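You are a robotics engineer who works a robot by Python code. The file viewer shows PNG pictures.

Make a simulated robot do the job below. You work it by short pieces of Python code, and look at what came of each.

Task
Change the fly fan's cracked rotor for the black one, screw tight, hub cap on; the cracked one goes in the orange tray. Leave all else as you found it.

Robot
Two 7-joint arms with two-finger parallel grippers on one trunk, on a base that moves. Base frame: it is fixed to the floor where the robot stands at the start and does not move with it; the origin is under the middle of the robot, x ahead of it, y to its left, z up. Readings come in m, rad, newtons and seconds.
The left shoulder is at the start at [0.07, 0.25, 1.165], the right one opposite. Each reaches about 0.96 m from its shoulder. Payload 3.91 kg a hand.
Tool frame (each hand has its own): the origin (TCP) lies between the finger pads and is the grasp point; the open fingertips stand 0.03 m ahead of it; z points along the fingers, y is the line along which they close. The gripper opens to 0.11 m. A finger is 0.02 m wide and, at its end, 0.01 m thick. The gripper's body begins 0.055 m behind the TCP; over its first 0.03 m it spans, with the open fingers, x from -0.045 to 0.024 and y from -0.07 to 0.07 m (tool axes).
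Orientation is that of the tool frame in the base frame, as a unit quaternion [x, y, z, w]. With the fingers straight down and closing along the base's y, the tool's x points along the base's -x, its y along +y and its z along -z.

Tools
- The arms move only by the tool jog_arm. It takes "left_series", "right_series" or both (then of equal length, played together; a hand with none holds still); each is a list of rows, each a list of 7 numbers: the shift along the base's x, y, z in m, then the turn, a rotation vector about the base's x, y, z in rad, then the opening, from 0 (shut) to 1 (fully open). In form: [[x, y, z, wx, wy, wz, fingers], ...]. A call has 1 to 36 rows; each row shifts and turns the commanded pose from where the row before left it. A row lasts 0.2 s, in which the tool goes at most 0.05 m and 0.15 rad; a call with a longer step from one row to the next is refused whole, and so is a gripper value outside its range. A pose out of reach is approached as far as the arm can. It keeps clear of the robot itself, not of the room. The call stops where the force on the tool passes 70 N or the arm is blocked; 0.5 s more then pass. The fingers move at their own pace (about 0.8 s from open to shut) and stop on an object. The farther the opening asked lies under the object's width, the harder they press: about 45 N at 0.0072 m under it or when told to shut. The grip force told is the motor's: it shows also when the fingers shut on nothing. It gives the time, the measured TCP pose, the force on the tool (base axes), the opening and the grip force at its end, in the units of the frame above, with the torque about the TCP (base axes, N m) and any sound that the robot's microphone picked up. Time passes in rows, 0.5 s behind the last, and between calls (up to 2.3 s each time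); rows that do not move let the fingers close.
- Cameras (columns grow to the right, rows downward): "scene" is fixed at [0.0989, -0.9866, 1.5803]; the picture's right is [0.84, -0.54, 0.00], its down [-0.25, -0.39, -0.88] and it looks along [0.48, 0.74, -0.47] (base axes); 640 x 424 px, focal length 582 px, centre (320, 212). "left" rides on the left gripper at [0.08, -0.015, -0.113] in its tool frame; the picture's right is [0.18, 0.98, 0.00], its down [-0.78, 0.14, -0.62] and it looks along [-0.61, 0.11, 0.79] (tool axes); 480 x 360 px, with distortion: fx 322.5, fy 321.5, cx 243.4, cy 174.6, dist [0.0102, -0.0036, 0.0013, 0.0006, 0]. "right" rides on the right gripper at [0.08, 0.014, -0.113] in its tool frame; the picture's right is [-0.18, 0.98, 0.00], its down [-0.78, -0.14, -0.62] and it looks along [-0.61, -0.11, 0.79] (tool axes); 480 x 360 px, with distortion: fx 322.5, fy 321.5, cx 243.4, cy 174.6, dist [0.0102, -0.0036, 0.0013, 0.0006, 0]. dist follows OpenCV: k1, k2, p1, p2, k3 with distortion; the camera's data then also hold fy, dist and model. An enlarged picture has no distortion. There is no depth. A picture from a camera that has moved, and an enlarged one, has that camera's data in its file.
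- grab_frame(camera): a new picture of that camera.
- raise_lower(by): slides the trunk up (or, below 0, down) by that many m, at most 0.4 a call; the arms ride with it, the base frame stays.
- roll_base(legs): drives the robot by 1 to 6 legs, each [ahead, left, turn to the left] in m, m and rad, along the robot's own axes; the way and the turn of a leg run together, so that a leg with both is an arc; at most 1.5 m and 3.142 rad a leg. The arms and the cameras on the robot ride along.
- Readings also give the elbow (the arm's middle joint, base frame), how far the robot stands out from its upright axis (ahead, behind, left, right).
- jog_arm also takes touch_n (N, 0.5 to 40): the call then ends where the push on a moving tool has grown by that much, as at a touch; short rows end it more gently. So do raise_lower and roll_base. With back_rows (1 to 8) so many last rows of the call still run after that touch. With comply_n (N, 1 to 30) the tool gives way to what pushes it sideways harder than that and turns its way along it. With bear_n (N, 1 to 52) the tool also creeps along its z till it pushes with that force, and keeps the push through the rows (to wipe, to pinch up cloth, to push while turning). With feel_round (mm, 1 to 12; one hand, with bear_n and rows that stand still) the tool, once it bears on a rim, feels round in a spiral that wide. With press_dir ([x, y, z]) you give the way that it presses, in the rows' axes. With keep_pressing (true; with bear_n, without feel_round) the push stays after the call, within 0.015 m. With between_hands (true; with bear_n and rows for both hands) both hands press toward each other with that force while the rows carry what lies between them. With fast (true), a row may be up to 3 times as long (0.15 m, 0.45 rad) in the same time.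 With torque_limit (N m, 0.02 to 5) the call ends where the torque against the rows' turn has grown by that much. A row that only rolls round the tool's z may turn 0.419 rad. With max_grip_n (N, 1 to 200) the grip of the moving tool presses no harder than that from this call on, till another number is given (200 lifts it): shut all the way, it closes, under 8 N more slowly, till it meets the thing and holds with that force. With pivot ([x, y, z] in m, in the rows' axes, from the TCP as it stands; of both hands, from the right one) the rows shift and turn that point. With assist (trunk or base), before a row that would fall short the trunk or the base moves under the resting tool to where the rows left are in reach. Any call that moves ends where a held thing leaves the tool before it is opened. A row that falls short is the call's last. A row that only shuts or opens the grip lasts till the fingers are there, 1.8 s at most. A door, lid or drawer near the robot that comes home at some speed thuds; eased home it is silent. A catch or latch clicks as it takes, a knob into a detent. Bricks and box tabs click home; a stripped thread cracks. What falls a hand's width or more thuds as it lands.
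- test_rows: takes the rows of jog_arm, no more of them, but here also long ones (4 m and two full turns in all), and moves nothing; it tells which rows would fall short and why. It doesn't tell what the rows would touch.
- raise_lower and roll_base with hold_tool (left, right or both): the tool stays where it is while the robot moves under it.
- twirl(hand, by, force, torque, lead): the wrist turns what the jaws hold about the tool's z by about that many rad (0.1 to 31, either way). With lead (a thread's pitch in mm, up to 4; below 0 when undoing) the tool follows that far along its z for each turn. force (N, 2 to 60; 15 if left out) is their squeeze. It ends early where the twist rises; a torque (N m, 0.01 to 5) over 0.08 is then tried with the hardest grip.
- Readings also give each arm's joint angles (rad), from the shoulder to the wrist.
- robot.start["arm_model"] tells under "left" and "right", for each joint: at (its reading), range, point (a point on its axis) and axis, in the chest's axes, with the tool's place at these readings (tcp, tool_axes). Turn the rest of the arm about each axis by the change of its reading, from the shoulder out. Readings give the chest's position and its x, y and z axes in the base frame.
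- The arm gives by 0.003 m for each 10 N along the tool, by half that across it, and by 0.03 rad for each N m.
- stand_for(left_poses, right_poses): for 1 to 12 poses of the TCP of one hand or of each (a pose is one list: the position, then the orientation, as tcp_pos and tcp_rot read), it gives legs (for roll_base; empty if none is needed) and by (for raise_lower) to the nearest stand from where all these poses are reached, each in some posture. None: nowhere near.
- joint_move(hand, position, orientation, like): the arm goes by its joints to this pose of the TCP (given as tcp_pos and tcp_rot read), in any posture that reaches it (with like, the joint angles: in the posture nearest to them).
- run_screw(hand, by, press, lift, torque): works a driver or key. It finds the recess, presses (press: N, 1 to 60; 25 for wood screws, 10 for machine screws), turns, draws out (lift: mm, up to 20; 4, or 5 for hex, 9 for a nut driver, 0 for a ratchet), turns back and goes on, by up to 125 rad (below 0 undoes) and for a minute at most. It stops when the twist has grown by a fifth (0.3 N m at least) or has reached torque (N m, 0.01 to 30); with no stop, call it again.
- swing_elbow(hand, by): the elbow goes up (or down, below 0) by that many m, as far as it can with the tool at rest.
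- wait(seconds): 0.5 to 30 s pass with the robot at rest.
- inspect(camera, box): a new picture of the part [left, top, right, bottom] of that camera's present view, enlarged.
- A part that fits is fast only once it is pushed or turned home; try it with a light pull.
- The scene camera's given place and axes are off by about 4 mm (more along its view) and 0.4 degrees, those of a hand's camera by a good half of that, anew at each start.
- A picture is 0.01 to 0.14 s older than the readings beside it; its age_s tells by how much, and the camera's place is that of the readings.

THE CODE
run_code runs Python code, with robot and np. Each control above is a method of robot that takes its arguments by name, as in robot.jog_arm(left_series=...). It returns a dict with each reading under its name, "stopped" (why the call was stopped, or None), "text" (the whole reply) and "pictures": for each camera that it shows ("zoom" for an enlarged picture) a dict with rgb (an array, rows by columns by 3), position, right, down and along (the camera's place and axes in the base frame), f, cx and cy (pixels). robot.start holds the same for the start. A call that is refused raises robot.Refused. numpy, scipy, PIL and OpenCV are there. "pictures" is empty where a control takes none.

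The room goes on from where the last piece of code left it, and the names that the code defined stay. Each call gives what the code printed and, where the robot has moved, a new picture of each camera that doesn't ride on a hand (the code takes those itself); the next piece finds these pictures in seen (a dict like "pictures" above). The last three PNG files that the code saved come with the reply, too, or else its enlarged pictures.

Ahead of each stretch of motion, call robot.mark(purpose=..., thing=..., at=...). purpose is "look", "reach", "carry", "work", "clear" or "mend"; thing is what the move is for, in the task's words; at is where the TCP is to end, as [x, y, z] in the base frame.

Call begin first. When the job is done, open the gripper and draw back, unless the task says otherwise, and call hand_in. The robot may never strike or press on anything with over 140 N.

Request:
begin()

```text
The code runs in /workdir/runs/start0.
clock: 0.0
left_tcp_pos: [0.6159, 0.1381, 1.1685]
left_tcp_rot: [0.0, 1.0, 0.0, -0.001]
left_contact_force: [0.2, 0.0, -0.6]
left_moment: [0.03, -0.01, 0.01]
left_opening: 0.1102
left_gripper_force: 0.1
left_joint angles: [1.782, 0.522, -1.37, 1.52, -1.396, 1.88, -2.096]
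left_elbow: [0.416, 0.4331, 1.2459]
right_tcp_pos: [0.4861, -0.3904, 1.1649]
right_tcp_rot: [0.001, 1.0, 0.0, 0.0]
right_contact_force: [-0.5, -0.2, 0.2]
right_moment: [-0.01, 0.0, -0.02]
right_opening: 0.1098
right_gripper_force: 0.0
right_joint angles: [-0.272, 2.239, 0.4, 1.92, 2.194, -1.407, 0.527]
right_elbow: [0.1557, -0.5608, 1.4037]
trunk travel left (down, up): [-0.6, 0.34]
robot x, y, heading: [-0.0051, -0.0025, -0.0]
stands out: [0.669, 0.29, 0.51, 0.647]
chest position: [0.0041, -0.0014, 1.1641]
chest axes: [[1.0, 0.0, -0.0036], [0.0, 1.0, 0.0008], [0.0036, -0.0008, 1.0]]
at 0 s; pictures: scene
```

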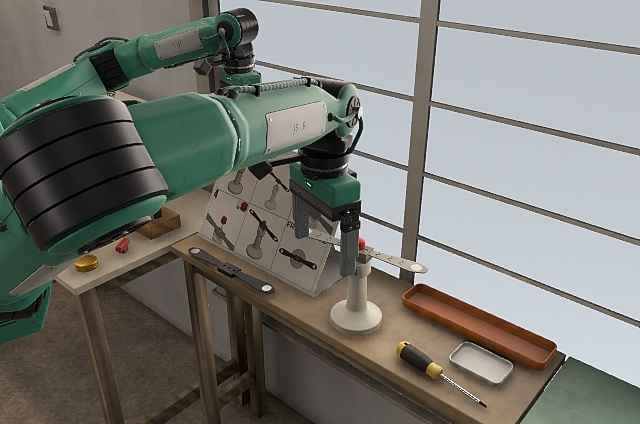

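```python
from PIL import Image
import cv2
def save(p,name): Image.fromarray(p['rgb']).save(name)
print(robot.start.keys())
print(robot.start['text'])
for c in ['left','right']:
    r=robot.grab_frame(camera=c); p=r['pictures'][c]; save(p,c+'.png'); print({k:v for k,v in p.items() if k!='rgb'})
r=robot.inspect(camera='scene',box=[180,140,350,310]); save(r['pictures']['zoom'],'z.png');print({k:v for k,v in r['pictures']['zoom'].items() if k!='rgb'})
```

```text
dict_keys(['stopped', 'text', 'clock', 'left_tcp_pos', 'left_tcp_rot', 'left_contact_force', 'left_moment', 'left_opening', 'left_gripper_force', 'left_joint angles', 'left_elbow', 'right_tcp_pos', 'right_tcp_rot', 'right_contact_force', 'right_moment', 'right_opening', 'right_gripper_force', 'right_joint angles', 'right_elbow', 'trunk travel left (down, up)', 'robot x, y, heading', 'stands out', 'chest position', 'chest axes', 'pictures', 'arm_model'])
clock: 0.0
left_tcp_pos: [0.6159, 0.1381, 1.1685]
left_tcp_rot: [0.0, 1.0, 0.0, -0.001]
left_contact_force: [0.2, 0.0, -0.6]
left_moment: [0.03, -0.01, 0.01]
left_opening: 0.1102
left_gripper_force: 0.1
left_joint angles: [1.782, 0.522, -1.37, 1.52, -1.396, 1.88, -2.096]
left_elbow: [0.416, 0.4331, 1.2459]
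right_tcp_pos: [0.4861, -0.3904, 1.1649]
right_tcp_rot: [0.001, 1.0, 0.0, 0.0]
right_contact_force: [-0.5, -0.2, 0.2]
right_moment: [-0.01, 0.0, -0.02]
right_opening: 0.1098
right_gripper_force: 0.0
right_joint angles: [-0.272, 2.239, 0.4, 1.92, 2.194, -1.407, 0.527]
right_elbow: [0.1557, -0.5608, 1.4037]
trunk travel left (down, up): [-0.6, 0.34]
robot x, y, heading: [-0.0051, -0.0025, -0.0]
stands out: [0.669, 0.29, 0.51, 0.647]
chest position: [0.0041, -0.0014, 1.1641]
chest axes: [[1.0, 0.0, -0.0036], [0.0, 1.0, 0.0008], [0.0036, -0.0008, 1.0]]
{'position': array([0.5345, 0.1215, 1.2801]), 'right': array([-1.781e-01,  9.840e-01,  7.000e-04]), 'down': array([0.7762, 0.14  , 0.6147]), 'along': array([ 0.6048,  0.11  , -0.7888]), 'f': 322.5, 'cx': 243.4, 'cy': 174.6, 'fy': 321.5, 'dist': array([ 0.0102, -0.0036,  0.0013,  0.0006,  0.    ]), 'model': 'radial', 'age_s': 0.021}
{'position': array([ 0.406 , -0.3748,  1.2788]), 'right': array([ 1.797e-01,  9.837e-01, -2.000e-04]), 'down': array([ 0.7754, -0.1415,  0.6154]), 'along': array([ 0.6054, -0.1107, -0.7882]), 'f': 322.5, 'cx': 243.4, 'cy': 174.6, 'fy': 321.5, 'dist': array([ 0.0102, -0.0036,  0.0013,  0.0006,  0.    ]), 'model': 'radial', 'age_s': 0.036}
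{'position': array([ 0.0989, -0.9866,  1.5803]), 'right': array([ 0.8398, -0.5429,  0.    ]), 'down': array([-0.2544, -0.3935, -0.8834]), 'along': array([ 0.4796,  0.7419, -0.4685]), 'f': 1452.7, 'cx': 457.2, 'cy': 179.6, 'age_s': 0.019}
at 0 s; pictures: left.png, right.png, z.png
```

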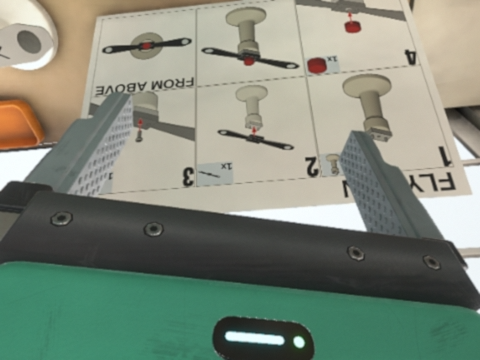

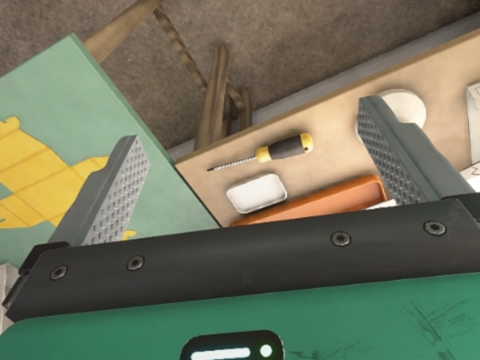

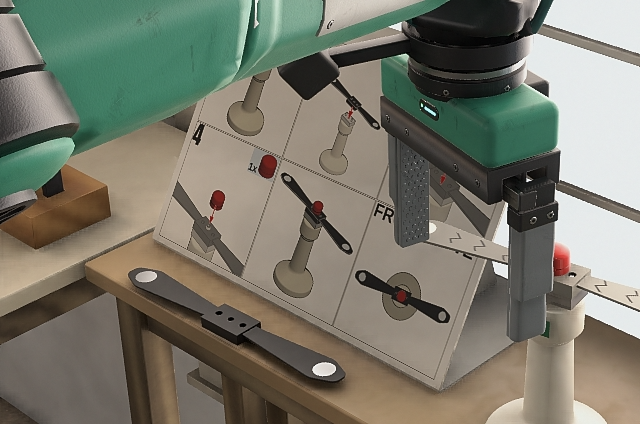

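```python
def zoom(cam,box,name,rot=False):
    r=robot.inspect(camera=cam,box=box); p=r['pictures']['zoom']
    im=Image.fromarray(p['rgb'])
    if rot: im=im.rotate(180)
    im.save(name); return p
z1=zoom('left',[270,0,480,210],'a.png',True)
z2=zoom('left',[70,0,310,220],'b.png',True)
z3=zoom('scene',[300,210,440,340],'c.png')
print(z1['rgb'].shape,z3['rgb'].shape)
```

```text
(358, 480, 3) (424, 640, 3)
at 0 s; pictures: a.png, b.png, c.png
```

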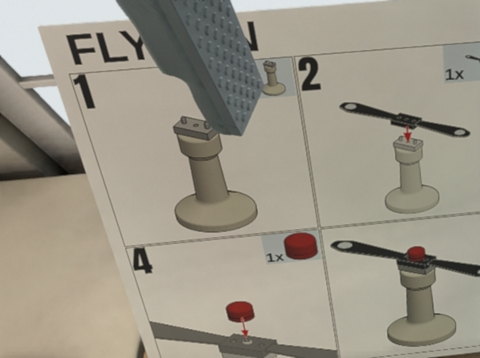

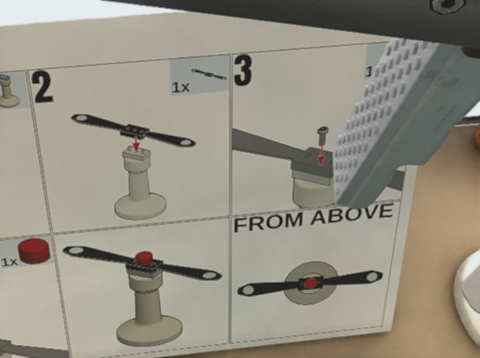

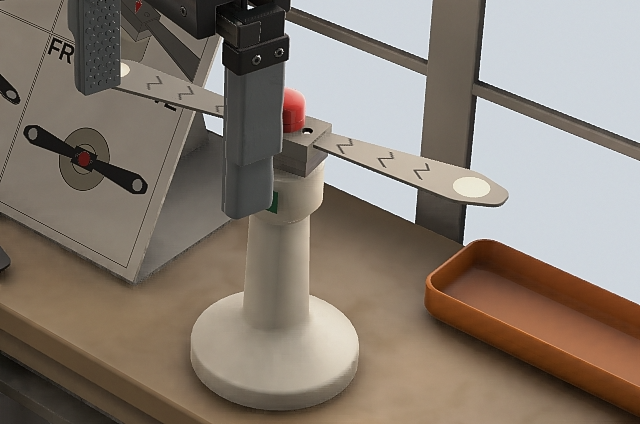

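```python
z4=zoom('scene',[335,225,395,270],'a.png')
z5=zoom('scene',[180,235,285,305],'b.png')
z6=zoom('scene',[385,270,565,420],'c.png')
```

```text
at 0 s; pictures: a.png, b.png, c.png
```

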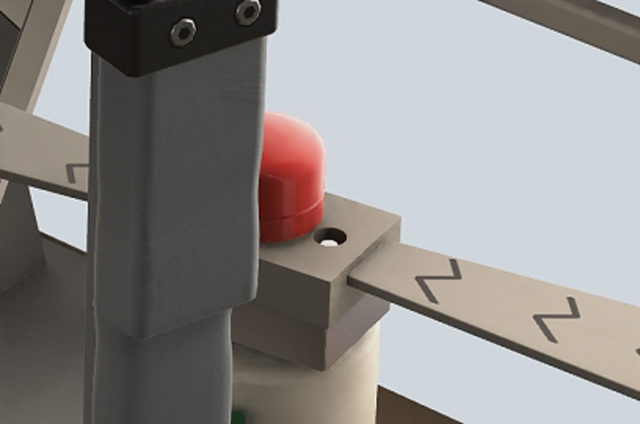

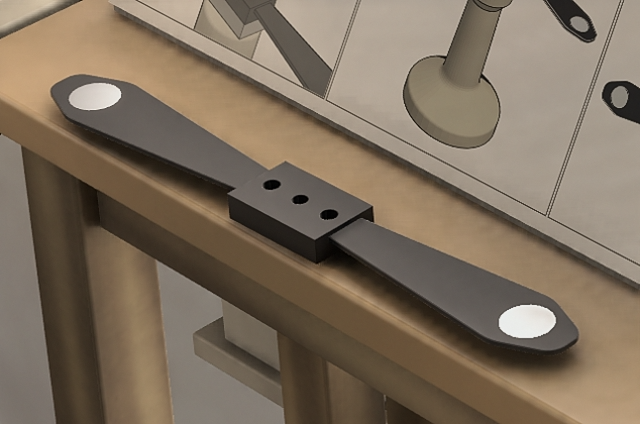

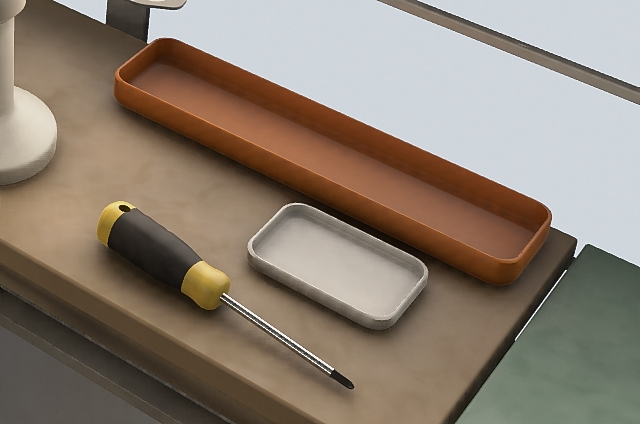

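```python
def ray(p,u,v):
    fx=p['f']; fy=p.get('fy',fx)
    x=(u-p['cx'])/fx; y=(v-p['cy'])/fy
    if p.get('dist') is not None:
        K=np.array([[fx,0,p['cx']],[0,fy,p['cy']],[0,0,1.]])
        x,y=cv2.undistortPoints(np.array([[[u,v]]],float),K,np.array(p['dist'],float))[0,0]
    d=np.array(p['along'])+x*np.array(p['right'])+y*np.array(p['down'])
    return np.array(p['position'],float),d/np.linalg.norm(d)
def tri(*obs):
    A=np.zeros((3,3));b=np.zeros(3);rs=[ray(*o) for o in obs]
    for o,d in rs:
        M=np.eye(3)-np.outer(d,d);A+=M;b+=M@o
    X=np.linalg.solve(A,b)
    return X,[float(np.linalg.norm(np.cross(X-o,d))) for o,d in rs]
def onz(p,u,v,z):
    o,d=ray(p,u,v); return o+d*(z-o[2])/d[2]
def proj(p,X):
    d=np.array(X,float)-p['position']; a=d@p['along']
    return np.array([p['cx']+p['f']*(d@p['right'])/a, p['cy']+p.get('fy',p['f'])*(d@p['down'])/a])
np.set_printoptions(precision=4,suppress=True)
z7=zoom('right',[190,110,350,230],'a.png')
z8=zoom('right',[330,70,480,220],'b.png')
z9=zoom('left',[0,0,200,170],'c.png')
print(robot.start['arm_model'])
```

```text
{'left': {'at': [1.78233, 0.52133, -1.37043, 1.52018, -1.39696, 1.88042, -2.09684], 'range': [[-1.15192, 2.96706], [-0.40143, 2.56563], [-2.56563, 2.56563], [0.03491, 2.51327], [-2.86234, 2.86234], [-2.00713, 2.00713], [-3.00197, 3.00197]], 'point': [[0.0658, 0.1753, 0.0004], [0.0658, 0.2509, 0.0004], [0.1674, 0.3107, 0.0225], [0.4133, 0.4332, 0.0803], [0.4862, 0.3465, 0.1202], [0.6062, 0.1394, 0.1977], [0.6065, 0.1393, 0.1427]], 'axis': [[0.0, -1.0, 0.0008], [-0.2136, 0.0008, 0.9769], [-0.8472, -0.4981, -0.1848], [0.3061, -0.1733, -0.9361], [-0.4766, 0.8233, -0.3083], [0.8646, 0.5024, 0.0049], [-0.0062, 0.0009, 1.0]], 'slides': [False, False, False, False, False, False, False], 'tcp': [0.6073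, 0.1392, 0.0077], 'tool_axes': [[-1.0, -0.0003, -0.0062], [-0.0003, 1.0, -0.0009], [0.0062, -0.0009, -1.0]]}, 'right': {'at': [-0.27175, 2.23978, 0.39985, 1.91986, 2.19353, -1.40708, 0.52674], 'range': [[-1.15192, 2.96706], [-0.40143, 2.56563], [-2.56563, 2.56563], [0.03491, 2.51327], [-2.86234, 2.86234], [-2.00713, 2.00713], [-3.00197, 3.00197]], 'point': [[0.0658, -0.1735, 0.0007], [0.0658, -0.2491, 0.0008], [0.0855, -0.3431, 0.0726], [0.1509, -0.5578, 0.2413], [0.2618, -0.5123, 0.2342], [0.4768, -0.3878, 0.1946], [0.4771, -0.3878, 0.1396]], 'axis': [[0.0, -1.0, 0.0008], [-0.9643, 0.0002, 0.2649], [0.1643, -0.7839, 0.5987], [-0.184, 0.5719, 0.7994], [0.8545, 0.495, -0.1575], [0.5019, -0.8649, 0.0046], [0.0071, -0.0012, -1.0]], 'slides': [False, False, False, False, False, False, False], 'tcp': [0.4781, -0.388, 0.0046], 'tool_axes': [[-1.0, 0.0009, -0.0071], [0.0009, 1.0, -0.0012], [0.0071, -0.0012, -1.0]]}}
at 0 s; pictures: a.png, b.png, c.png
```

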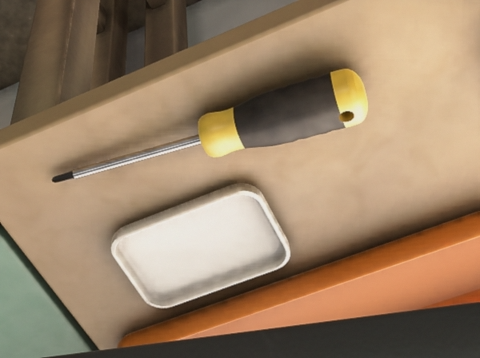

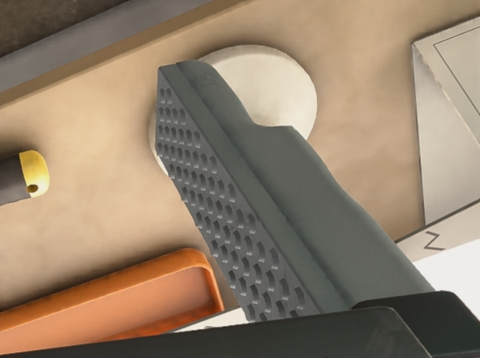

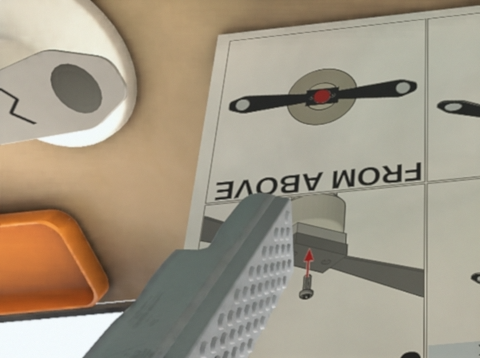

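```python
print('tip',tri((z6,354,387),(z7,52,180)))
print('collar',tri((z6,222,296),(z7,200,139)))
print('hole',tri((z6,125,208),(z7,346,116)))
print('card corner',tri((z3,132,284),(z8,414,42),(z9,219,35)))
print('rotor dot left',tri((z3,116,68),(z9,76,89)))
zt=0.82
for zt in [0.80,0.82]:
    print(zt)
    print('fan base',onz(z3,274,352,zt+0.01))
    print('spare hub',onz(z5,300,199,zt+0.012),onz(z5,271,184,zt+.012),onz(z5,329,214,zt+.012))
    print('spare dots',onz(z5,94,96,zt+0.01),onz(z5,527,321,zt+0.01))
```

```text
tip (array([ 0.763 , -0.5119,  0.7826]), [0.0007074453891041545, 0.0007074453891043339])
collar (array([ 0.7431, -0.4119,  0.7899]), [0.0008435758945238581, 0.0008435758945238346])
hole (array([ 0.7308, -0.324 ,  0.8077]), [0.00020197083116364008, 0.0002019708311636729])
card corner (array([ 0.6743, -0.0623,  0.7835]), [0.0015111913032137222, 0.0018211040295160797, 0.0012597077610384826])
rotor dot left (array([ 0.6609, -0.0639,  0.9604]), [0.002524888307724365, 0.002524888307724577])
0.8
fan base [ 0.6928 -0.2069  0.81  ]
spare hub [0.5493 0.1089 0.812 ] [0.5442 0.125  0.812 ] [0.5543 0.093  0.812 ]
spare dots [0.5118 0.2285 0.81  ] [ 0.5865 -0.0098  0.81  ]
0.82
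fan base [ 0.6774 -0.2271  0.83  ]
spare hub [0.5376 0.0804 0.832 ] [0.5326 0.096  0.832 ] [0.5424 0.0649 0.832 ]
spare dots [0.501 0.197 0.83 ] [ 0.5739 -0.0351  0.83  ]
at 0 s; pictures: none, as the robot has not moved
```

```python
zt=0.779
S=robot.start['pictures']['scene']
print('fan base',onz(z3,274,352,zt+0.01))
print('spare hub',onz(z5,300,199,zt+0.012),onz(z5,271,184,zt+.012),onz(z5,329,214,zt+.012))
print('spare hub corners',[onz(z5,*q,zt+0.012) for q in [(229,195),(286,161),(374,205),(317,239)]], onz(z5,317,263,zt))
print('spare dots',onz(z5,94,96,zt+0.01),onz(z5,527,321,zt+0.01))
print('spare tips',onz(z5,55,82,zt+0.01),onz(z5,574,343,zt+0.01))
print('orange rim',[onz(z6,*q,zt+0.025) for q in [(108,76),(163,33),(560,208),(513,268)]])
print('grey rim',[onz(z6,*q,zt+0.012) for q in [(241,250),(292,198),(436,262),(385,326)]])
print('driver',onz(z6,103,217,zt+0.016),onz(z6,222,296,zt+0.012),onz(z6,354,387,zt+0.003))
print('table',onz(z6,579,238,zt),onz(z6,440,424,zt),onz(z6,0,238,zt),onz(z6,310,424,zt),onz(S,171,246,zt))
for z in [0.95,0.96,0.97]:
    print(z,'dots',onz(z3,116,68,z),onz(z3,471,186,z),'hubcorn',onz(z4,329,281,z),onz(z4,401,215,z),'hole',onz(z4,329,236,z))
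z10=zoom('scene',[40,190,220,310],'a.png')
z11=zoom('left',[340,95,410,150],'b.png',True)
z12=zoom('left',[105,85,195,155],'c.png',True)
```

```text
fan base [ 0.709  -0.1856  0.789 ]
spare hub [0.5616 0.1388 0.791 ] [0.5564 0.1553 0.791 ] [0.5667 0.1226 0.791 ]
spare hub corners [array([0.5387, 0.1571, 0.791 ]), array([0.5688, 0.1678, 0.791 ]), array([0.5848, 0.1186, 0.791 ]), array([0.555 , 0.1089, 0.791 ])] [0.5546 0.1101 0.779 ]
spare dots [0.523  0.2617 0.789 ] [0.5998 0.0169 0.789 ]
spare tips [0.5134 0.2814 0.789 ] [ 0.608  -0.0055  0.789 ]
orange rim [array([ 0.824 , -0.1937,  0.804 ]), array([ 0.9001, -0.1724,  0.804 ]), array([ 0.9914, -0.4876,  0.804 ]), array([ 0.9135, -0.5093,  0.804 ])]
grey rim [array([ 0.7833, -0.3871,  0.791 ]), array([ 0.8527, -0.367 ,  0.791 ]), array([ 0.8875, -0.4687,  0.791 ]), array([ 0.8117, -0.4913,  0.791 ])]
driver [ 0.7216 -0.3121  0.795 ] [ 0.7412 -0.413   0.791 ] [ 0.7626 -0.5117  0.782 ]
table [ 1.0044 -0.4994  0.779 ] [ 0.7872 -0.56    0.779 ] [ 0.6584 -0.2758  0.779 ] [ 0.7195 -0.5162  0.779 ] [0.484  0.3351 0.779 ]
0.95 dots [ 0.6736 -0.0472  0.95  ] [ 0.7777 -0.2844  0.95  ] hubcorn [ 0.7218 -0.1948  0.95  ] [ 0.7514 -0.1816  0.95  ] hole [ 0.7328 -0.18    0.95  ]
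0.96 dots [ 0.6645 -0.0621  0.96  ] [ 0.7669 -0.2955  0.96  ] hubcorn [ 0.7119 -0.2074  0.96  ] [ 0.741  -0.1944  0.96  ] hole [ 0.7228 -0.1928  0.96  ]
0.97 dots [ 0.6554 -0.077   0.97  ] [ 0.7561 -0.3067  0.97  ] hubcorn [ 0.702  -0.2199  0.97  ] [ 0.7307 -0.2071  0.97  ] hole [ 0.7127 -0.2056  0.97  ]
at 0 s; pictures: a.png, b.png, c.png
```

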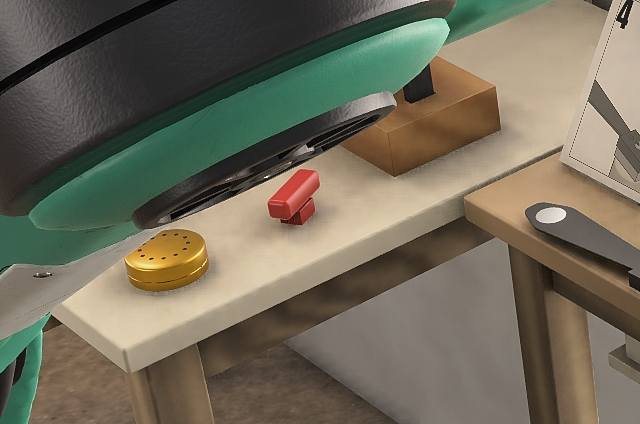

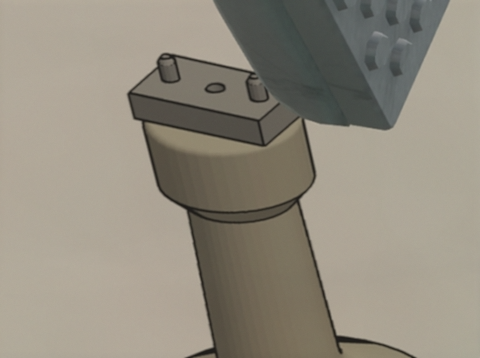

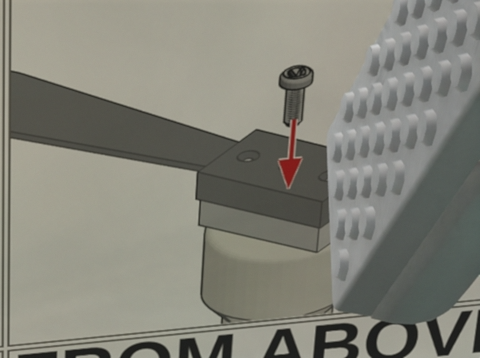

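```python
from scipy.spatial.transform import Rotation as Rot, Slerp
L0=robot.grab_frame(camera='left')['pictures']['left']; R0=robot.grab_frame(camera='right')['pictures']['right']
a=np.radians(15.5); N=np.array([np.cos(a),np.sin(a),0]); T=np.array([-np.sin(a),np.cos(a),0]); Z=np.array([0,0,1.])
nt=lambda X: np.array([X@N,X@T,X[2]])
print('green corner',onz(R0,75,33,0.78),nt(onz(R0,75,33,0.78)))
print('cream corner',onz(z10,127,349,0.78),nt(onz(z10,127,349,0.78)))
print('card bl',nt(onz(z5,110,5,0.779)), 'card br', nt(onz(z3,132,284,0.779)))
# card right edge plane t=-0.24
for q in [(80,100),(91,15)]:
    o,d=ray(L0,*q); print(nt(o+d*(-0.24-o@T)/(d@T)))
o,d=ray(z3,222,40); print(nt(o+d*(-0.24-o@T)/(d@T)))
o,d=ray(L0,471,194); print('top left',nt(o+d*(0.185-o@T)/(d@T)))
def Rdown(yaw):
    return Rot.from_euler('z',yaw)*Rot.from_quat([0,1,0,0])
def Rax(z,x):
    z=np.array(z,float);z/=np.linalg.norm(z);x=np.array(x,float);x-=z*(x@z);x/=np.linalg.norm(x)
    return Rot.from_matrix(np.c_[x,np.cross(z,x),z])
pose=lambda p,R:[float(v) for v in list(p)+list(R.as_quat())]
af=np.radians(23.7); NF=np.array([np.cos(af),np.sin(af),0])
rp=[pose([0.713,-0.181,1.0],Rdown(af)),pose([0.907,-0.341,0.82],Rdown(a)),pose([0.5616,0.1388,0.81],Rdown(0.3)),pose([0.713,-0.181,0.94],Rax(NF,Z)),pose([0.834,-0.428,0.81],Rdown(a))]
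lp=[pose([0.713,-0.181,1.15],Rdown(0)),pose([0.713,-0.181,1.2],Rdown(-1))]
print(robot.stand_for(left_poses=lp,right_poses=rp)['text'])
z13=zoom('left',[380,60,480,260],'a.png')
z14=zoom('scene',[100,0,320,150],'b.png')
z15=zoom('scene',[330,240,390,300],'c.png')
```

```text
green corner [ 0.4863 -0.6392  0.78  ] [ 0.2978 -0.7459  0.78  ]
cream corner [0.2266 0.2694 0.78  ] [0.2904 0.199  0.78  ]
card bl [0.6364 0.1833 0.779 ] card br [ 0.637  -0.2381  0.779 ]
[ 0.699  -0.24    0.9123]
[ 0.6261 -0.24    0.8013]
[ 0.7298 -0.24    0.9381]
top left [0.786  0.185  1.0321]
legs: [[0.225, -0.075, 0.0]]
by: 0.0
at 0 s; pictures: scene, a.png, b.png, c.png
```

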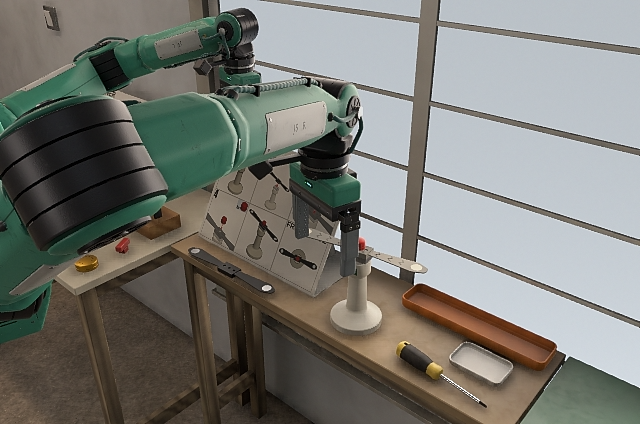

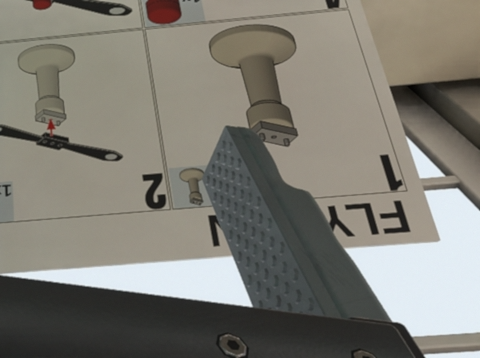

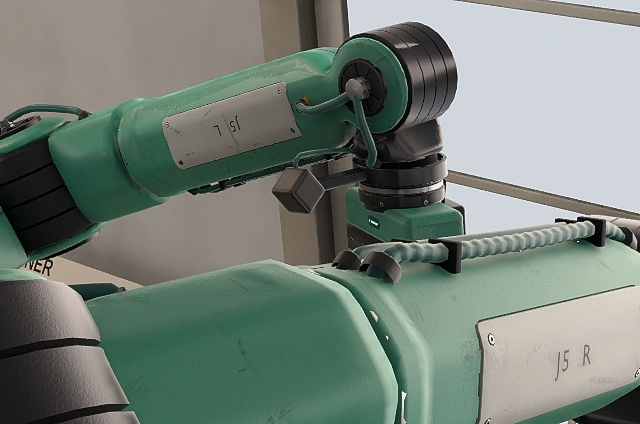

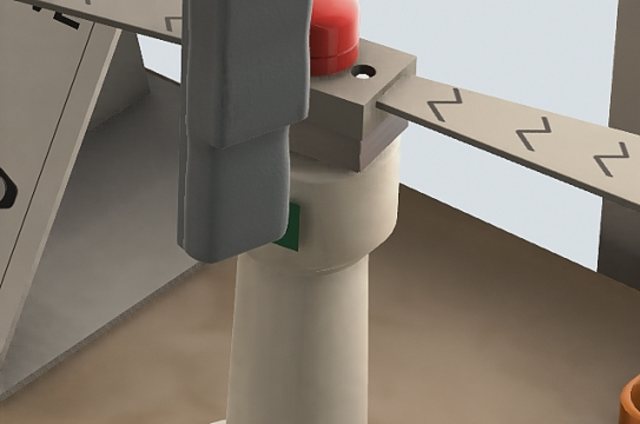

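```python
o1,d1=ray(z14,324,30); o2,d2=ray(z13,470,215)
s=np.linalg.solve(np.c_[d1[:2],-d2[:2]],(o2-o1)[:2]); print('window edge',nt(o1+s[0]*d1),nt(o2+s[1]*d2))
AM=robot.start['arm_model']
def fk(hand,q,chest,yaw=0.):
    m=AM[hand]; R=np.eye(3); t=np.zeros(3); pts=[];axs=[]
    for i in range(7):
        p=np.array(m['point'][i]);ax=np.array(m['axis'][i]);ax/=np.linalg.norm(ax)
        pts.append(R@p+t);axs.append(R@ax)
        Ri=Rot.from_rotvec(ax*(q[i]-m['at'][i])).as_matrix()
        t=t+R@(p-Ri@p);R=R@Ri
    C=Rot.from_euler('z',yaw).as_matrix()
    tcp=R@np.array(m['tcp'])+t; Rt=R@np.array(m['tool_axes']).T
    return C@tcp+chest,C@Rt,np.array(pts)@C.T+chest,np.array(axs)@C.T
def ik(hand,q,p,R,chest,yaw=0.,it=60):
    q=np.array(q,float);rg=np.array(AM[hand]['range']);mid=rg.mean(1);hw=(rg[:,1]-rg[:,0])/2
    for k in range(it):
        t,Rt,pts,axs=fk(hand,q,chest,yaw)
        e=np.r_[p-t,0.3*(R*Rot.from_matrix(Rt).inv()).as_rotvec()]
        if np.linalg.norm(e)<2e-4 and k>2:break
        J=np.r_[np.cross(axs,t-pts).T,0.3*axs.T]
        Jp=J.T@np.linalg.inv(J@J.T+1e-4*np.eye(6))
        u=(q-mid)/hw
        dq=Jp@e+(np.eye(7)-Jp@J)@(-0.05*u**7)
        dq*=min(1,0.2/np.abs(dq).max())
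        q=np.clip(q+dq,rg[:,0]+.02,rg[:,1]-.02)
    return q,np.linalg.norm(e)
def sim(hand,q,poses,chest,yaw=0.):
    for name,p,R in poses:
        p=np.array(p,float);t,Rt,_,_=fk(hand,q,chest,yaw);Ra=Rot.from_matrix(Rt);w=(R*Ra.inv()).as_rotvec();em=0
        for s in np.linspace(0,1,12)[1:]:
            q,e=ik(hand,q,t+(p-t)*s,Rot.from_rotvec(w*s)*Ra,chest,yaw);em=max(em,e)
        pts=fk(hand,q,chest,yaw)[2]
        print(f'{name:8s} err {em:.4f}',np.round(q,2),'elbow',np.round(pts[3],2),'wrist',np.round(pts[5],2))
    return q
qL=robot.start['left_joint angles'];qR=robot.start['right_joint angles']
print(fk('left',qL,np.array(robot.start['chest position']))[0])
for ch,yaw in [(np.array([0.22,-0.22,1.164]),0.15),(np.array([0.21,-0.15,1.164]),0.0)]:
    print(ch,yaw,nt(ch))
    sim('right',qR,[('cap',[0.713,-0.181,1.0],Rdown(af)),('grey',[0.834,-0.428,0.81],Rdown(a)),('driver',[0.738,-0.395,0.81],Rdown(0.2)),('hand',[0.62,-0.38,1.1],Rdown(0.2)),
      ('hold',[0.713,-0.181,0.94],Rax(NF,-Z)),('screw',[0.713,-0.181,1.0],Rdown(af)),('orange',[0.907,-0.341,0.82],Rdown(a)),('spare',[0.5616,0.1388,0.81],Rdown(0.3))],ch,yaw)
    D=np.array([0.2,-0.98,0]);D2=np.array([0.98,0.2,0])
    for x in [Z,-Z,D2,-D2]:
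        sim('left',qL,[('hand',[0.61,-0.32,1.08],Rax(D,x)),('screw',[0.713,-0.181,1.15],Rot.from_rotvec(D2*np.pi/2)*Rax(D,x))],ch,yaw)
```

```text
window edge [0.7156 0.1433 1.3612] [0.7156 0.1433 1.0917]
[0.6114 0.138  1.1718]
[ 0.22  -0.22   1.164] 0.15 [ 0.1532 -0.2708  1.164 ]
cap      err 0.1066 [-1.13  2.55  1.18  1.94  1.85 -1.23  1.16] elbow [ 0.66 -0.62  1.3 ] wrist [ 0.75 -0.27  1.22]
grey     err 0.0402 [-1.13  2.55  0.49  1.71  1.91 -0.71  0.67] elbow [ 0.66 -0.62  1.29] wrist [ 0.84 -0.43  1.03]
driver   err 0.0182 [-1.13  2.55  0.5   2.    1.6  -0.69  1.15] elbow [ 0.66 -0.62  1.29] wrist [ 0.74 -0.4   1.01]
hand     err 0.0000 [-0.52  2.31  0.8   2.36  2.13 -1.23  1.11] elbow [ 0.51 -0.72  1.4 ] wrist [ 0.62 -0.38  1.29]
hold     err 0.2991 [-1.13  2.55  0.72  2.41 -0.4  -1.99  2.25] elbow [ 0.66 -0.62  1.3 ] wrist [ 0.6  -0.34  1.07]
screw    err 0.1066 [-1.13  2.55  1.18  1.94  1.85 -1.23  1.16] elbow [ 0.66 -0.62  1.3 ] wrist [ 0.75 -0.27  1.22]
orange   err 0.1537 [-1.13  2.55  0.68  1.46  2.01 -0.85  0.62] elbow [ 0.66 -0.62  1.3 ] wrist [ 0.92 -0.43  1.11]
spare    err 0.5673 [-1.13  2.55  1.16  2.    1.42 -0.98  2.2 ] elbow [ 0.66 -0.62  1.3 ] wrist [ 0.73 -0.27  1.21]
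hand     err 0.0000 [ 0.9   0.36 -1.21  2.23 -2.34  0.45  0.28] elbow [0.53 0.2  0.93] wrist [ 0.57 -0.13  1.08]
screw    err 0.0000 [ 1.87  0.24 -1.47  1.68 -1.26  1.71 -0.04] elbow [0.61 0.17 1.28] wrist [ 0.71 -0.18  1.34]
hand     err 0.0000 [ 1.09  0.41 -1.38  2.23 -2.64  0.33 -2.46] elbow [0.56 0.23 0.99] wrist [ 0.57 -0.13  1.08]
screw    err 0.0458 [ 1.68  0.2  -1.25  1.68 -1.41  1.9  -2.98] elbow [0.63 0.16 1.22] wrist [ 0.71 -0.18  1.34]
hand     err 0.2163 [ 1.31  0.42 -1.59  2.25 -2.84  0.33 -2.98] elbow [0.58 0.24 1.07] wrist [ 0.56 -0.13  1.08]
screw    err 0.1034 [ 2.84 -0.34 -2.55  1.7  -2.84 -1.04 -2.66] elbow [ 0.39 -0.09  1.52] wrist [ 0.68 -0.23  1.34]
hand     err 0.0000 [ 0.9   0.36 -1.2   2.23 -2.34  0.45 -1.3 ] elbow [0.53 0.2  0.93] wrist [ 0.57 -0.13  1.08]
screw    err 0.0000 [ 1.86  0.24 -1.46  1.68 -1.26  1.71 -1.61] elbow [0.61 0.17 1.28] wrist [ 0.71 -0.18  1.34]
[ 0.21  -0.15   1.164] 0.0 [ 0.1623 -0.2007  1.164 ]
cap      err 0.1150 [-1.13  2.55  1.18  1.91  1.86 -1.23  0.99] elbow [ 0.59 -0.61  1.3 ] wrist [ 0.74 -0.28  1.22]
grey     err 0.0938 [-1.13  2.55  0.57  1.55  1.99 -0.77  0.44] elbow [ 0.59 -0.61  1.29] wrist [ 0.84 -0.47  1.07]
driver   err 0.0443 [-1.13  2.55  0.55  1.87  1.72 -0.72  0.87] elbow [ 0.59 -0.61  1.29] wrist [ 0.75 -0.41  1.03]
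hand     err 0.0000 [-0.56  2.32  0.78  2.26  2.11 -1.25  0.87] elbow [ 0.44 -0.68  1.4 ] wrist [ 0.62 -0.38  1.29]
hold     err 0.2718 [-1.13  2.55  0.67  2.37 -0.51 -1.81  2.28] elbow [ 0.59 -0.61  1.3 ] wrist [ 0.58 -0.33  1.05]
screw    err 0.1150 [-1.13  2.55  1.18  1.91  1.86 -1.23  0.99] elbow [ 0.59 -0.61  1.3 ] wrist [ 0.74 -0.28  1.22]
orange   err 0.2097 [-1.13  2.55  0.72  1.36  2.05 -0.89  0.44] elbow [ 0.59 -0.61  1.3 ] wrist [ 0.9  -0.47  1.15]
spare    err 0.5554 [-1.13  2.55  1.16  2.09  1.36 -1.    2.16] elbow [ 0.59 -0.61  1.3 ] wrist [ 0.68 -0.26  1.2 ]
hand     err 0.0001 [ 0.82  0.28 -1.14  2.2  -2.57  0.56  0.4 ] elbow [0.57 0.19 0.91] wrist [ 0.57 -0.13  1.08]
screw    err 0.0000 [ 1.79  0.24 -1.37  1.66 -1.33  1.79  0.1 ] elbow [0.66 0.18 1.25] wrist [ 0.71 -0.18  1.34]
hand     err 0.0000 [ 1.03  0.35 -1.33  2.2  -2.84  0.47 -2.34] elbow [0.61 0.22 0.97] wrist [ 0.57 -0.13  1.08]
screw    err 0.0154 [ 1.77  0.23 -1.36  1.66 -1.34  1.81 -2.98] elbow [0.66 0.17 1.25] wrist [ 0.71 -0.18  1.34]
hand     err 0.2155 [ 1.32  0.37 -1.59  2.23 -2.84  0.52 -2.98] elbow [0.64 0.23 1.07] wrist [ 0.56 -0.13  1.08]
screw    err 0.1145 [ 2.83 -0.34 -2.55  1.68 -2.84 -1.05 -2.52] elbow [ 0.41 -0.04  1.51] wrist [ 0.67 -0.23  1.34]
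hand     err 0.0000 [ 0.85  0.29 -1.17  2.2  -2.6   0.55 -1.12] elbow [0.57 0.2  0.92] wrist [ 0.57 -0.13  1.08]
screw    err 0.0000 [ 1.82  0.24 -1.41  1.66 -1.3   1.76 -1.47] elbow [0.66 0.18 1.26] wrist [ 0.71 -0.18  1.34]
at 0 s; pictures: none, as the robot has not moved
```

```python
col=S['rgb'][:,560].astype(int).sum(1)
ys=[y for y in range(1,300) if col[y]<480]; print(ys)
grp=np.split(np.array(ys),np.where(np.diff(ys)>1)[0]+1)
for n in [0.85,0.9,0.95,1.0,1.1,1.2]:
    zs=[]
    for g in grp:
        o,d=ray(S,560,g.mean()); zs.append((o+d*(n-o@N)/(d@N))[2])
    zl=[]
    for q in [(440,183),(455,343)]:
        o,d=ray(z13,*q); zl.append((o+d*(n-o@N)/(d@N))[2])
    e=[]
    for p_,q in [(z14,(324,30)),(z13,(415,145)),(z13,(478,213))]:
        o,d=ray(p_,*q); e.append((o+d*(n-o@N)/(d@N))@T)
    print(n,np.round(zs,3),np.round(zl,3),np.round(e,3))
ch,yaw=np.array([0.21,-0.20,1.164]),0.2
q0,e=ik('right',[1.5,0.5,1.37,1.6,1.4,-1.6,0.5],np.array([0.70,-0.19,1.12]),Rdown(af),ch,yaw,200);print(q0,e)
for s in np.linspace(0,1,8):
    t,Rt,pts,_=fk('right',np.array(qR)*(1-s)+q0*s,ch,yaw);print(t,Rt[:,2],pts[3])
for x in [Z,-Z]:
  sim('right',q0,[('cap',[0.713,-0.181,1.0],Rdown(af)),('grey',[0.834,-0.428,0.81],Rdown(a)),('driver',[0.738,-0.395,0.81],Rdown(0.2)),('hand',[0.62,-0.38,1.1],Rdown(0.2)),
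      ('pre',[0.63,-0.217,0.94],Rax(NF,x)),('hold',[0.713,-0.181,0.94],Rax(NF,x)),('screw',[0.713,-0.181,1.0],Rdown(af)),('orange',[0.907,-0.341,0.82],Rdown(a)),('spare',[0.5616,0.1388,0.81],Rdown(0.3))],ch,yaw)
```

```text
[37, 38, 39, 40, 41, 42, 43, 130, 131, 132, 133, 134, 135, 136, 214, 215, 216, 217, 218, 219, 220, 290, 291, 292, 293, 294, 295]
0.85 [1.376 1.219 1.06  0.901] [0.9   1.056] [0.314 0.288 0.285]
0.9 [1.366 1.201 1.034 0.868] [0.837 1.019] [0.377 0.34  0.337]
0.95 [1.356 1.183 1.008 0.835] [0.774 0.982] [0.44  0.392 0.388]
1.0 [1.346 1.165 0.983 0.801] [0.711 0.945] [0.504 0.444 0.44 ]
1.1 [1.326 1.13  0.932 0.735] [0.586 0.871] [0.631 0.547 0.542]
1.2 [1.306 1.094 0.881 0.668] [0.46  0.796] [0.757 0.651 0.645]
[ 1.5272  0.49   -1.1213  1.9373  1.6986 -1.9838  1.2526] 8.250632252667507e-05
[ 0.7556 -0.4852  1.1684] [ 0.0066  0.0013 -1.    ] [ 0.4687 -0.7169  1.405 ]
[ 0.7368 -0.5661  1.153 ] [ 0.0148  0.1325 -0.9911] [ 0.4174 -0.7834  1.3307]
[ 0.7253 -0.5898  1.1086] [-0.0141  0.2825 -0.9592] [ 0.4055 -0.8169  1.2344]
[ 0.7303 -0.556   1.0641] [-0.0797  0.4018 -0.9123] [ 0.4374 -0.8144  1.1416]
[ 0.7435 -0.4783  1.043 ] [-0.1661  0.4416 -0.8818] [ 0.5048 -0.7774  1.0769]
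[ 0.7485 -0.3779  1.0523] [-0.2245  0.3763 -0.8989] [ 0.5888 -0.7115  1.0571]
[ 0.7339 -0.2765  1.0833] [-0.1858  0.2153 -0.9587] [ 0.6655 -0.6252  1.0873]
[ 0.7  -0.19  1.12] [-0.0001  0.0001 -1.    ] [ 0.7124 -0.5282  1.1592]
cap      err 0.0000 [ 1.55  0.55 -1.48  1.96  1.59 -1.65  1.19] elbow [ 0.71 -0.55  1.16] wrist [ 0.71 -0.18  1.19]
grey     err 0.0000 [ 1.3   1.   -1.65  1.71  1.38 -1.3   0.67] elbow [ 0.61 -0.7   1.1 ] wrist [ 0.83 -0.43  1.  ]
driver   err 0.0000 [ 1.25  1.05 -1.65  2.01  1.27 -1.32  1.  ] elbow [ 0.59 -0.72  1.1 ] wrist [ 0.74 -0.39  1.  ]
hand     err 0.0000 [ 1.78  1.12 -1.36  2.38  1.93 -1.77  1.3 ] elbow [ 0.58 -0.74  1.21] wrist [ 0.62 -0.38  1.29]
pre      err 0.0737 [-0.62 -0.35 -0.27  2.46  0.4  -0.44  2.34] elbow [ 0.1  -0.33  0.85] wrist [ 0.46 -0.29  0.94]
hold     err 0.0000 [-0.33 -0.38 -0.22  2.29  0.21 -0.51  2.53] elbow [ 0.2  -0.3   0.81] wrist [ 0.54 -0.26  0.94]
screw    err 0.0000 [ 1.25  0.48 -1.13  1.96  1.41 -1.94  1.17] elbow [ 0.7  -0.53  1.06] wrist [ 0.71 -0.18  1.19]
orange   err 0.0000 [ 1.17  0.71 -1.35  1.42  1.28 -1.48  0.62] elbow [ 0.66 -0.61  1.05] wrist [ 0.91 -0.34  1.01]
spare    err 0.0000 [ 1.13 -0.31 -1.57  1.29  1.13 -1.58  1.5 ] elbow [ 0.63 -0.23  1.  ] wrist [0.56 0.14 1.  ]
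cap      err 0.0000 [ 1.55  0.55 -1.48  1.96  1.59 -1.65  1.19] elbow [ 0.71 -0.55  1.16] wrist [ 0.71 -0.18  1.19]
grey     err 0.0000 [ 1.3   1.   -1.65  1.71  1.38 -1.3   0.67] elbow [ 0.61 -0.7   1.1 ] wrist [ 0.83 -0.43  1.  ]
driver   err 0.0000 [ 1.25  1.05 -1.65  2.01  1.27 -1.32  1.  ] elbow [ 0.59 -0.72  1.1 ] wrist [ 0.74 -0.39  1.  ]
hand     err 0.0000 [ 1.78  1.12 -1.36  2.38  1.93 -1.77  1.3 ] elbow [ 0.58 -0.74  1.21] wrist [ 0.62 -0.38  1.29]
pre      err 0.1450 [ 0.7   0.75 -1.66  2.46 -0.93 -1.49  1.5 ] elbow [ 0.57 -0.65  0.93] wrist [ 0.46 -0.29  0.94]
hold     err 0.0000 [ 0.76  0.7  -1.51  2.29 -0.75 -1.33  1.52] elbow [ 0.59 -0.62  0.94] wrist [ 0.54 -0.26  0.94]
screw    err 0.0000 [ 1.26  0.48 -1.14  1.96  1.41 -1.93  1.17] elbow [ 0.7  -0.53  1.06] wrist [ 0.71 -0.18  1.19]
orange   err 0.0000 [ 1.17  0.71 -1.35  1.42  1.29 -1.48  0.62] elbow [ 0.66 -0.61  1.05] wrist [ 0.91 -0.34  1.01]
spare    err 0.0000 [ 1.13 -0.31 -1.57  1.29  1.13 -1.58  1.5 ] elbow [ 0.63 -0.23  1.01] wrist [0.56 0.14 1.  ]
at 0 s; pictures: none, as the robot has not moved
```

```python
blk=onz(z10,420,90,0.82);o,d=ray(z14,60,258);print('sign',blk,o+d*(blk[1]-o[1])/d[1])
o,d=ray(S,415,200);print('mullion',nt(o+d*(0.85-o@N)/(d@N)))
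def Rhold(phi,NF): return Rax(NF*np.cos(phi)-Z*np.sin(phi),-Z)
for ch,yaw in [(np.array([0.16,-0.17,1.264]),0.22),(np.array([0.16,-0.17,1.164]),0.22)]:
  q0,e=ik('right',[1.6,0.5,-1.37,1.6,1.4,-1.6,1.0],np.array([0.70,-0.19,1.08]),Rdown(af),ch,yaw,200);print(q0,e)
  Rh=Rhold(np.radians(38),NF)
  sim('right',q0,[('cap',[0.713,-0.181,1.0],Rdown(af)),('grey',[0.834,-0.428,0.81],Rdown(a)),('driver',[0.738,-0.395,0.81],Rdown(0.2)),('hand',[0.66,-0.38,1.1],Rdown(0.2)),
      ('pre',[0.65,-0.21,0.99],Rh),('hold',[0.70,-0.187,0.95],Rh),('screw',[0.713,-0.181,1.0],Rdown(af))],ch,yaw)
  for s in [1,-1]:
    sim('right',q0,[('driver',[0.738,-0.395,0.81],Rdown(0.2+s*np.pi/2)),('rotor',[0.713,-0.181,1.0],Rdown(af+s*np.pi/2)),('orange',[0.9,-0.341,0.82],Rdown(a+s*np.pi/2)),('spare',[0.5616,0.1388,0.81],Rdown(0.3+s*np.pi/2))],ch,yaw)
  for x in [Z,-D2]:
    sim('left',qL,[('hand',[0.65,-0.32,1.08],Rax(D,x)),('screw',[0.713,-0.181,1.15],Rot.from_rotvec(D2*np.pi/2).inv()*Rax(D,x))],ch,yaw)
```

```text
sign [0.492 0.442 0.82 ] [0.4394 0.442  1.1773]
mullion [ 0.85   -0.3587  0.9893]
[ 1.4674  0.6691 -1.4341  1.9353  1.5241 -1.6675  1.0648] 5.194550249546125e-05
cap      err 0.0000 [ 1.42  0.64 -1.58  1.86  1.43 -1.51  1.03] elbow [ 0.65 -0.54  1.22] wrist [ 0.71 -0.18  1.19]
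grey     err 0.0000 [ 1.16  0.91 -1.65  1.4   1.38 -1.14  0.49] elbow [ 0.58 -0.64  1.16] wrist [ 0.83 -0.43  1.  ]
driver   err 0.0000 [ 1.09  1.   -1.65  1.73  1.22 -1.15  0.83] elbow [ 0.55 -0.67  1.16] wrist [ 0.74 -0.39  1.  ]
hand     err 0.0000 [ 1.5   1.2  -1.42  2.21  1.61 -1.66  1.03] elbow [ 0.52 -0.72  1.26] wrist [ 0.66 -0.38  1.29]
pre      err 0.0000 [ 1.12  0.87 -1.68  2.42  0.13 -1.38  1.52] elbow [ 0.58 -0.63  1.14] wrist [ 0.51 -0.27  1.11]
hold     err 0.0000 [ 1.07  0.81 -1.65  2.22  0.11 -1.25  1.49] elbow [ 0.59 -0.61  1.12] wrist [ 0.56 -0.25  1.07]
screw    err 0.0000 [ 1.37  0.64 -1.52  1.86  1.4  -1.55  1.03] elbow [ 0.65 -0.55  1.2 ] wrist [ 0.71 -0.18  1.19]
driver   err 0.0000 [ 1.14  1.   -1.72  1.73  1.24 -1.12 -0.73] elbow [ 0.56 -0.67  1.17] wrist [ 0.74 -0.4   1.  ]
rotor    err 0.0000 [ 1.42  0.64 -1.58  1.86  1.43 -1.51 -0.54] elbow [ 0.65 -0.54  1.22] wrist [ 0.71 -0.18  1.19]
orange   err 0.0000 [ 1.2   0.65 -1.61  1.12  1.42 -1.2  -1.12] elbow [ 0.63 -0.55  1.15] wrist [ 0.9  -0.34  1.01]
spare    err 0.0000 [ 1.08 -0.22 -1.71  1.18  1.13 -1.37 -0.18] elbow [ 0.59 -0.22  1.08] wrist [0.56 0.14 1.  ]
driver   err 0.0000 [ 1.01  1.   -1.54  1.73  1.19 -1.19  2.38] elbow [ 0.54 -0.67  1.14] wrist [ 0.74 -0.39  1.  ]
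rotor    err 0.0000 [ 1.3   0.63 -1.43  1.86  1.36 -1.61  2.59] elbow [ 0.64 -0.54  1.18] wrist [ 0.71 -0.18  1.19]
orange   err 0.0000 [ 1.13  0.65 -1.47  1.12  1.33 -1.27  2.01] elbow [ 0.62 -0.55  1.13] wrist [ 0.9  -0.34  1.01]
spare    err 0.0000 [ 0.96 -0.21 -1.55  1.18  0.97 -1.48  2.9 ] elbow [ 0.57 -0.23  1.04] wrist [0.56 0.14 1.  ]
hand     err 0.0000 [ 1.02  0.18 -1.47  1.74 -1.27  0.12 -0.83] elbow [0.49 0.22 1.06] wrist [ 0.61 -0.13  1.08]
screw    err 0.0000 [ 0.45 -0.38 -0.55  1.09 -0.06  1.47 -2.2 ] elbow [ 0.38 -0.03  0.94] wrist [ 0.71 -0.18  0.96]
hand     err 0.0000 [ 0.88  0.16 -1.3   1.74 -1.53  0.28 -2.26] elbow [0.46 0.2  1.01] wrist [ 0.61 -0.13  1.08]
screw    err 0.1923 [ 0.27 -0.38 -0.04  1.23 -0.65  1.48 -2.98] elbow [ 0.32 -0.03  0.91] wrist [ 0.69 -0.02  0.88]
[ 1.611   0.6472 -1.3428  1.8969  1.688  -1.7992  1.0735] 1.1013311910584769e-05
cap      err 0.0000 [ 1.6   0.65 -1.55  1.88  1.61 -1.6   1.04] elbow [ 0.65 -0.55  1.18] wrist [ 0.71 -0.18  1.19]
grey     err 0.0000 [ 1.34  0.99 -1.68  1.54  1.45 -1.27  0.52] elbow [ 0.57 -0.67  1.11] wrist [ 0.83 -0.43  1.  ]
driver   err 0.0000 [ 1.3   1.09 -1.67  1.88  1.34 -1.29  0.85] elbow [ 0.55 -0.69  1.11] wrist [ 0.74 -0.39  1.  ]
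hand     err 0.0000 [ 1.77  1.17 -1.43  2.15  1.82 -1.8   1.04] elbow [ 0.52 -0.71  1.2 ] wrist [ 0.66 -0.38  1.29]
pre      err 0.0165 [ 1.41  0.88 -1.64  2.49  0.45 -1.46  1.52] elbow [ 0.6  -0.63  1.12] wrist [ 0.52 -0.27  1.1 ]
hold     err 0.0000 [ 1.34  0.83 -1.66  2.34  0.38 -1.34  1.48] elbow [ 0.61 -0.61  1.1 ] wrist [ 0.56 -0.25  1.07]
screw    err 0.0000 [ 1.59  0.65 -1.54  1.88  1.61 -1.61  1.04] elbow [ 0.65 -0.55  1.17] wrist [ 0.71 -0.18  1.19]
driver   err 0.0000 [ 1.26  1.09 -1.63  1.88  1.33 -1.3  -0.72] elbow [ 0.54 -0.69  1.1 ] wrist [ 0.74 -0.4   1.  ]
rotor    err 0.0000 [ 1.58  0.65 -1.52  1.88  1.6  -1.63 -0.53] elbow [ 0.65 -0.55  1.17] wrist [ 0.71 -0.18  1.19]
orange   err 0.0000 [ 1.35  0.73 -1.63  1.27  1.48 -1.34 -1.06] elbow [ 0.63 -0.58  1.1 ] wrist [ 0.9  -0.34  1.01]
spare    err 0.0000 [ 1.27 -0.19 -1.69  1.34  1.3  -1.45 -0.09] elbow [ 0.62 -0.22  1.05] wrist [0.56 0.14 1.  ]
driver   err 0.0000 [ 1.23  1.09 -1.59  1.88  1.32 -1.32  2.41] elbow [ 0.54 -0.69  1.1 ] wrist [ 0.74 -0.39  1.  ]
rotor    err 0.0000 [ 1.55  0.64 -1.48  1.88  1.58 -1.65  2.61] elbow [ 0.65 -0.55  1.16] wrist [ 0.71 -0.18  1.19]
orange   err 0.0000 [ 1.33  0.73 -1.59  1.27  1.46 -1.35  2.08] elbow [ 0.63 -0.58  1.09] wrist [ 0.9  -0.34  1.01]
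spare    err 0.0002 [ 1.09 -0.19 -1.48  1.34  1.07 -1.63  2.98] elbow [ 0.6  -0.23  0.99] wrist [0.56 0.14 1.  ]
hand     err 0.0000 [ 1.5   0.18 -1.73  1.83 -1.22 -0.16 -0.45] elbow [0.54 0.23 1.14] wrist [ 0.61 -0.13  1.08]
screw    err 0.0000 [ 1.07 -0.03 -1.44  1.29 -2.09 -1.58  0.3 ] elbow [0.52 0.13 0.97] wrist [ 0.71 -0.18  0.96]
hand     err 0.0000 [ 1.05  0.15 -1.27  1.83 -1.83  0.32 -1.76] elbow [0.5  0.2  0.97] wrist [ 0.61 -0.13  1.08]
screw    err 0.1863 [ 0.3  -0.38 -0.15  1.41 -0.63  1.24 -2.98] elbow [ 0.33 -0.03  0.82] wrist [ 0.7  -0.03  0.87]
at 0 s; pictures: none, as the robot has not moved
```

```python
st=dict(robot.start)
def upd(r,show=True,hands=('left','right')):
    for k,v in r.items():
        if k not in('pictures',): st[k]=v
    if show:
        print('t',r.get('clock'),'stopped:',r.get('stopped'))
        for h in hands: print(' ',h,r[h+'_tcp_pos'],r[h+'_tcp_rot'],'F',r[h+'_contact_force'],'M',r[h+'_moment'],'open',r[h+'_opening'],r[h+'_gripper_force'],'q',r[h+'_joint angles'],'elb',r[h+'_elbow'])
        ex={k:v for k,v in r.items() if k not in robot.start}
        if ex: print(' ',ex)
    return r
P=lambda h:np.array(st[h+'_tcp_pos'],float)
Q=lambda h:Rot.from_quat(st[h+'_tcp_rot'])
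robot.mark(purpose='reach',thing='hub cap',at=[0.713,-0.181,1.08])
upd(robot.raise_lower(by=0.1))
r=upd(robot.roll_base(legs=[[0.146,-0.185,0.22]]));print(r['text'])
```

```text
t 1.8 stopped: None
  left [0.6164, 0.1364, 1.2668] [0.0, 1.0, 0.001, -0.002] F [0.5, 0.7, -0.2] M [0.0, 0.02, -0.01] open 0.1102 0.0 q [1.78, 0.522, -1.372, 1.522, -1.398, 1.88, -2.096] elb [0.4181, 0.4323, 1.343]
  right [0.4874, -0.3902, 1.2643] [0.001, 1.0, 0.001, 0.0] F [-0.8, 0.2, -0.3] M [0.02, 0.04, 0.02] open 0.1098 0.2 q [-0.272, 2.239, 0.398, 1.92, 2.194, -1.405, 0.525] elb [0.1556, -0.5606, 1.5041]
t 4.2 stopped: None
  left [0.7334, 0.0948, 1.2679] [-0.108, 0.994, 0.001, -0.002] F [0.0, 0.8, 0.2] M [-0.01, -0.04, -0.03] open 0.1102 0.1 q [1.782, 0.522, -1.37, 1.524, -1.396, 1.881, -2.094] elb [0.4763, 0.3412, 1.343]
  right [0.7214, -0.4481, 1.265] [-0.108, 0.994, 0.001, 0.0] F [0.6, -0.4, -1.0] M [0.01, -0.01, -0.03] open 0.1098 0.0 q [-0.272, 2.239, 0.398, 1.92, 2.194, -1.407, 0.527] elb [0.434, -0.6861, 1.5074]
clock: 4.2
left_tcp_pos: [0.7334, 0.0948, 1.2679]
left_tcp_rot: [-0.108, 0.994, 0.001, -0.002]
left_contact_force: [0.0, 0.8, 0.2]
left_moment: [-0.01, -0.04, -0.03]
left_opening: 0.1102
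left_gripper_force: 0.1
left_joint angles: [1.782, 0.522, -1.37, 1.524, -1.396, 1.881, -2.094]
left_elbow: [0.4763, 0.3412, 1.343]
right_tcp_pos: [0.7214, -0.4481, 1.265]
right_tcp_rot: [-0.108, 0.994, 0.001, 0.0]
right_contact_force: [0.6, -0.4, -1.0]
right_moment: [0.01, -0.01, -0.03]
right_opening: 0.1098
right_gripper_force: 0.0
right_joint angles: [-0.272, 2.239, 0.398, 1.92, 2.194, -1.407, 0.527]
right_elbow: [0.434, -0.6861, 1.5074]
trunk travel left (down, up): [-0.701, 0.239]
robot x, y, heading: [0.1612, -0.1701, 0.217]
stands out: [0.669, 0.29, 0.511, 0.647]
chest position: [0.1664, -0.1721, 1.2658]
chest axes: [[0.9766, 0.2152, -0.0033], [-0.2152, 0.9766, 0.0006], [0.0034, 0.0001, 1.0]]
at 4 s; pictures: scene
```

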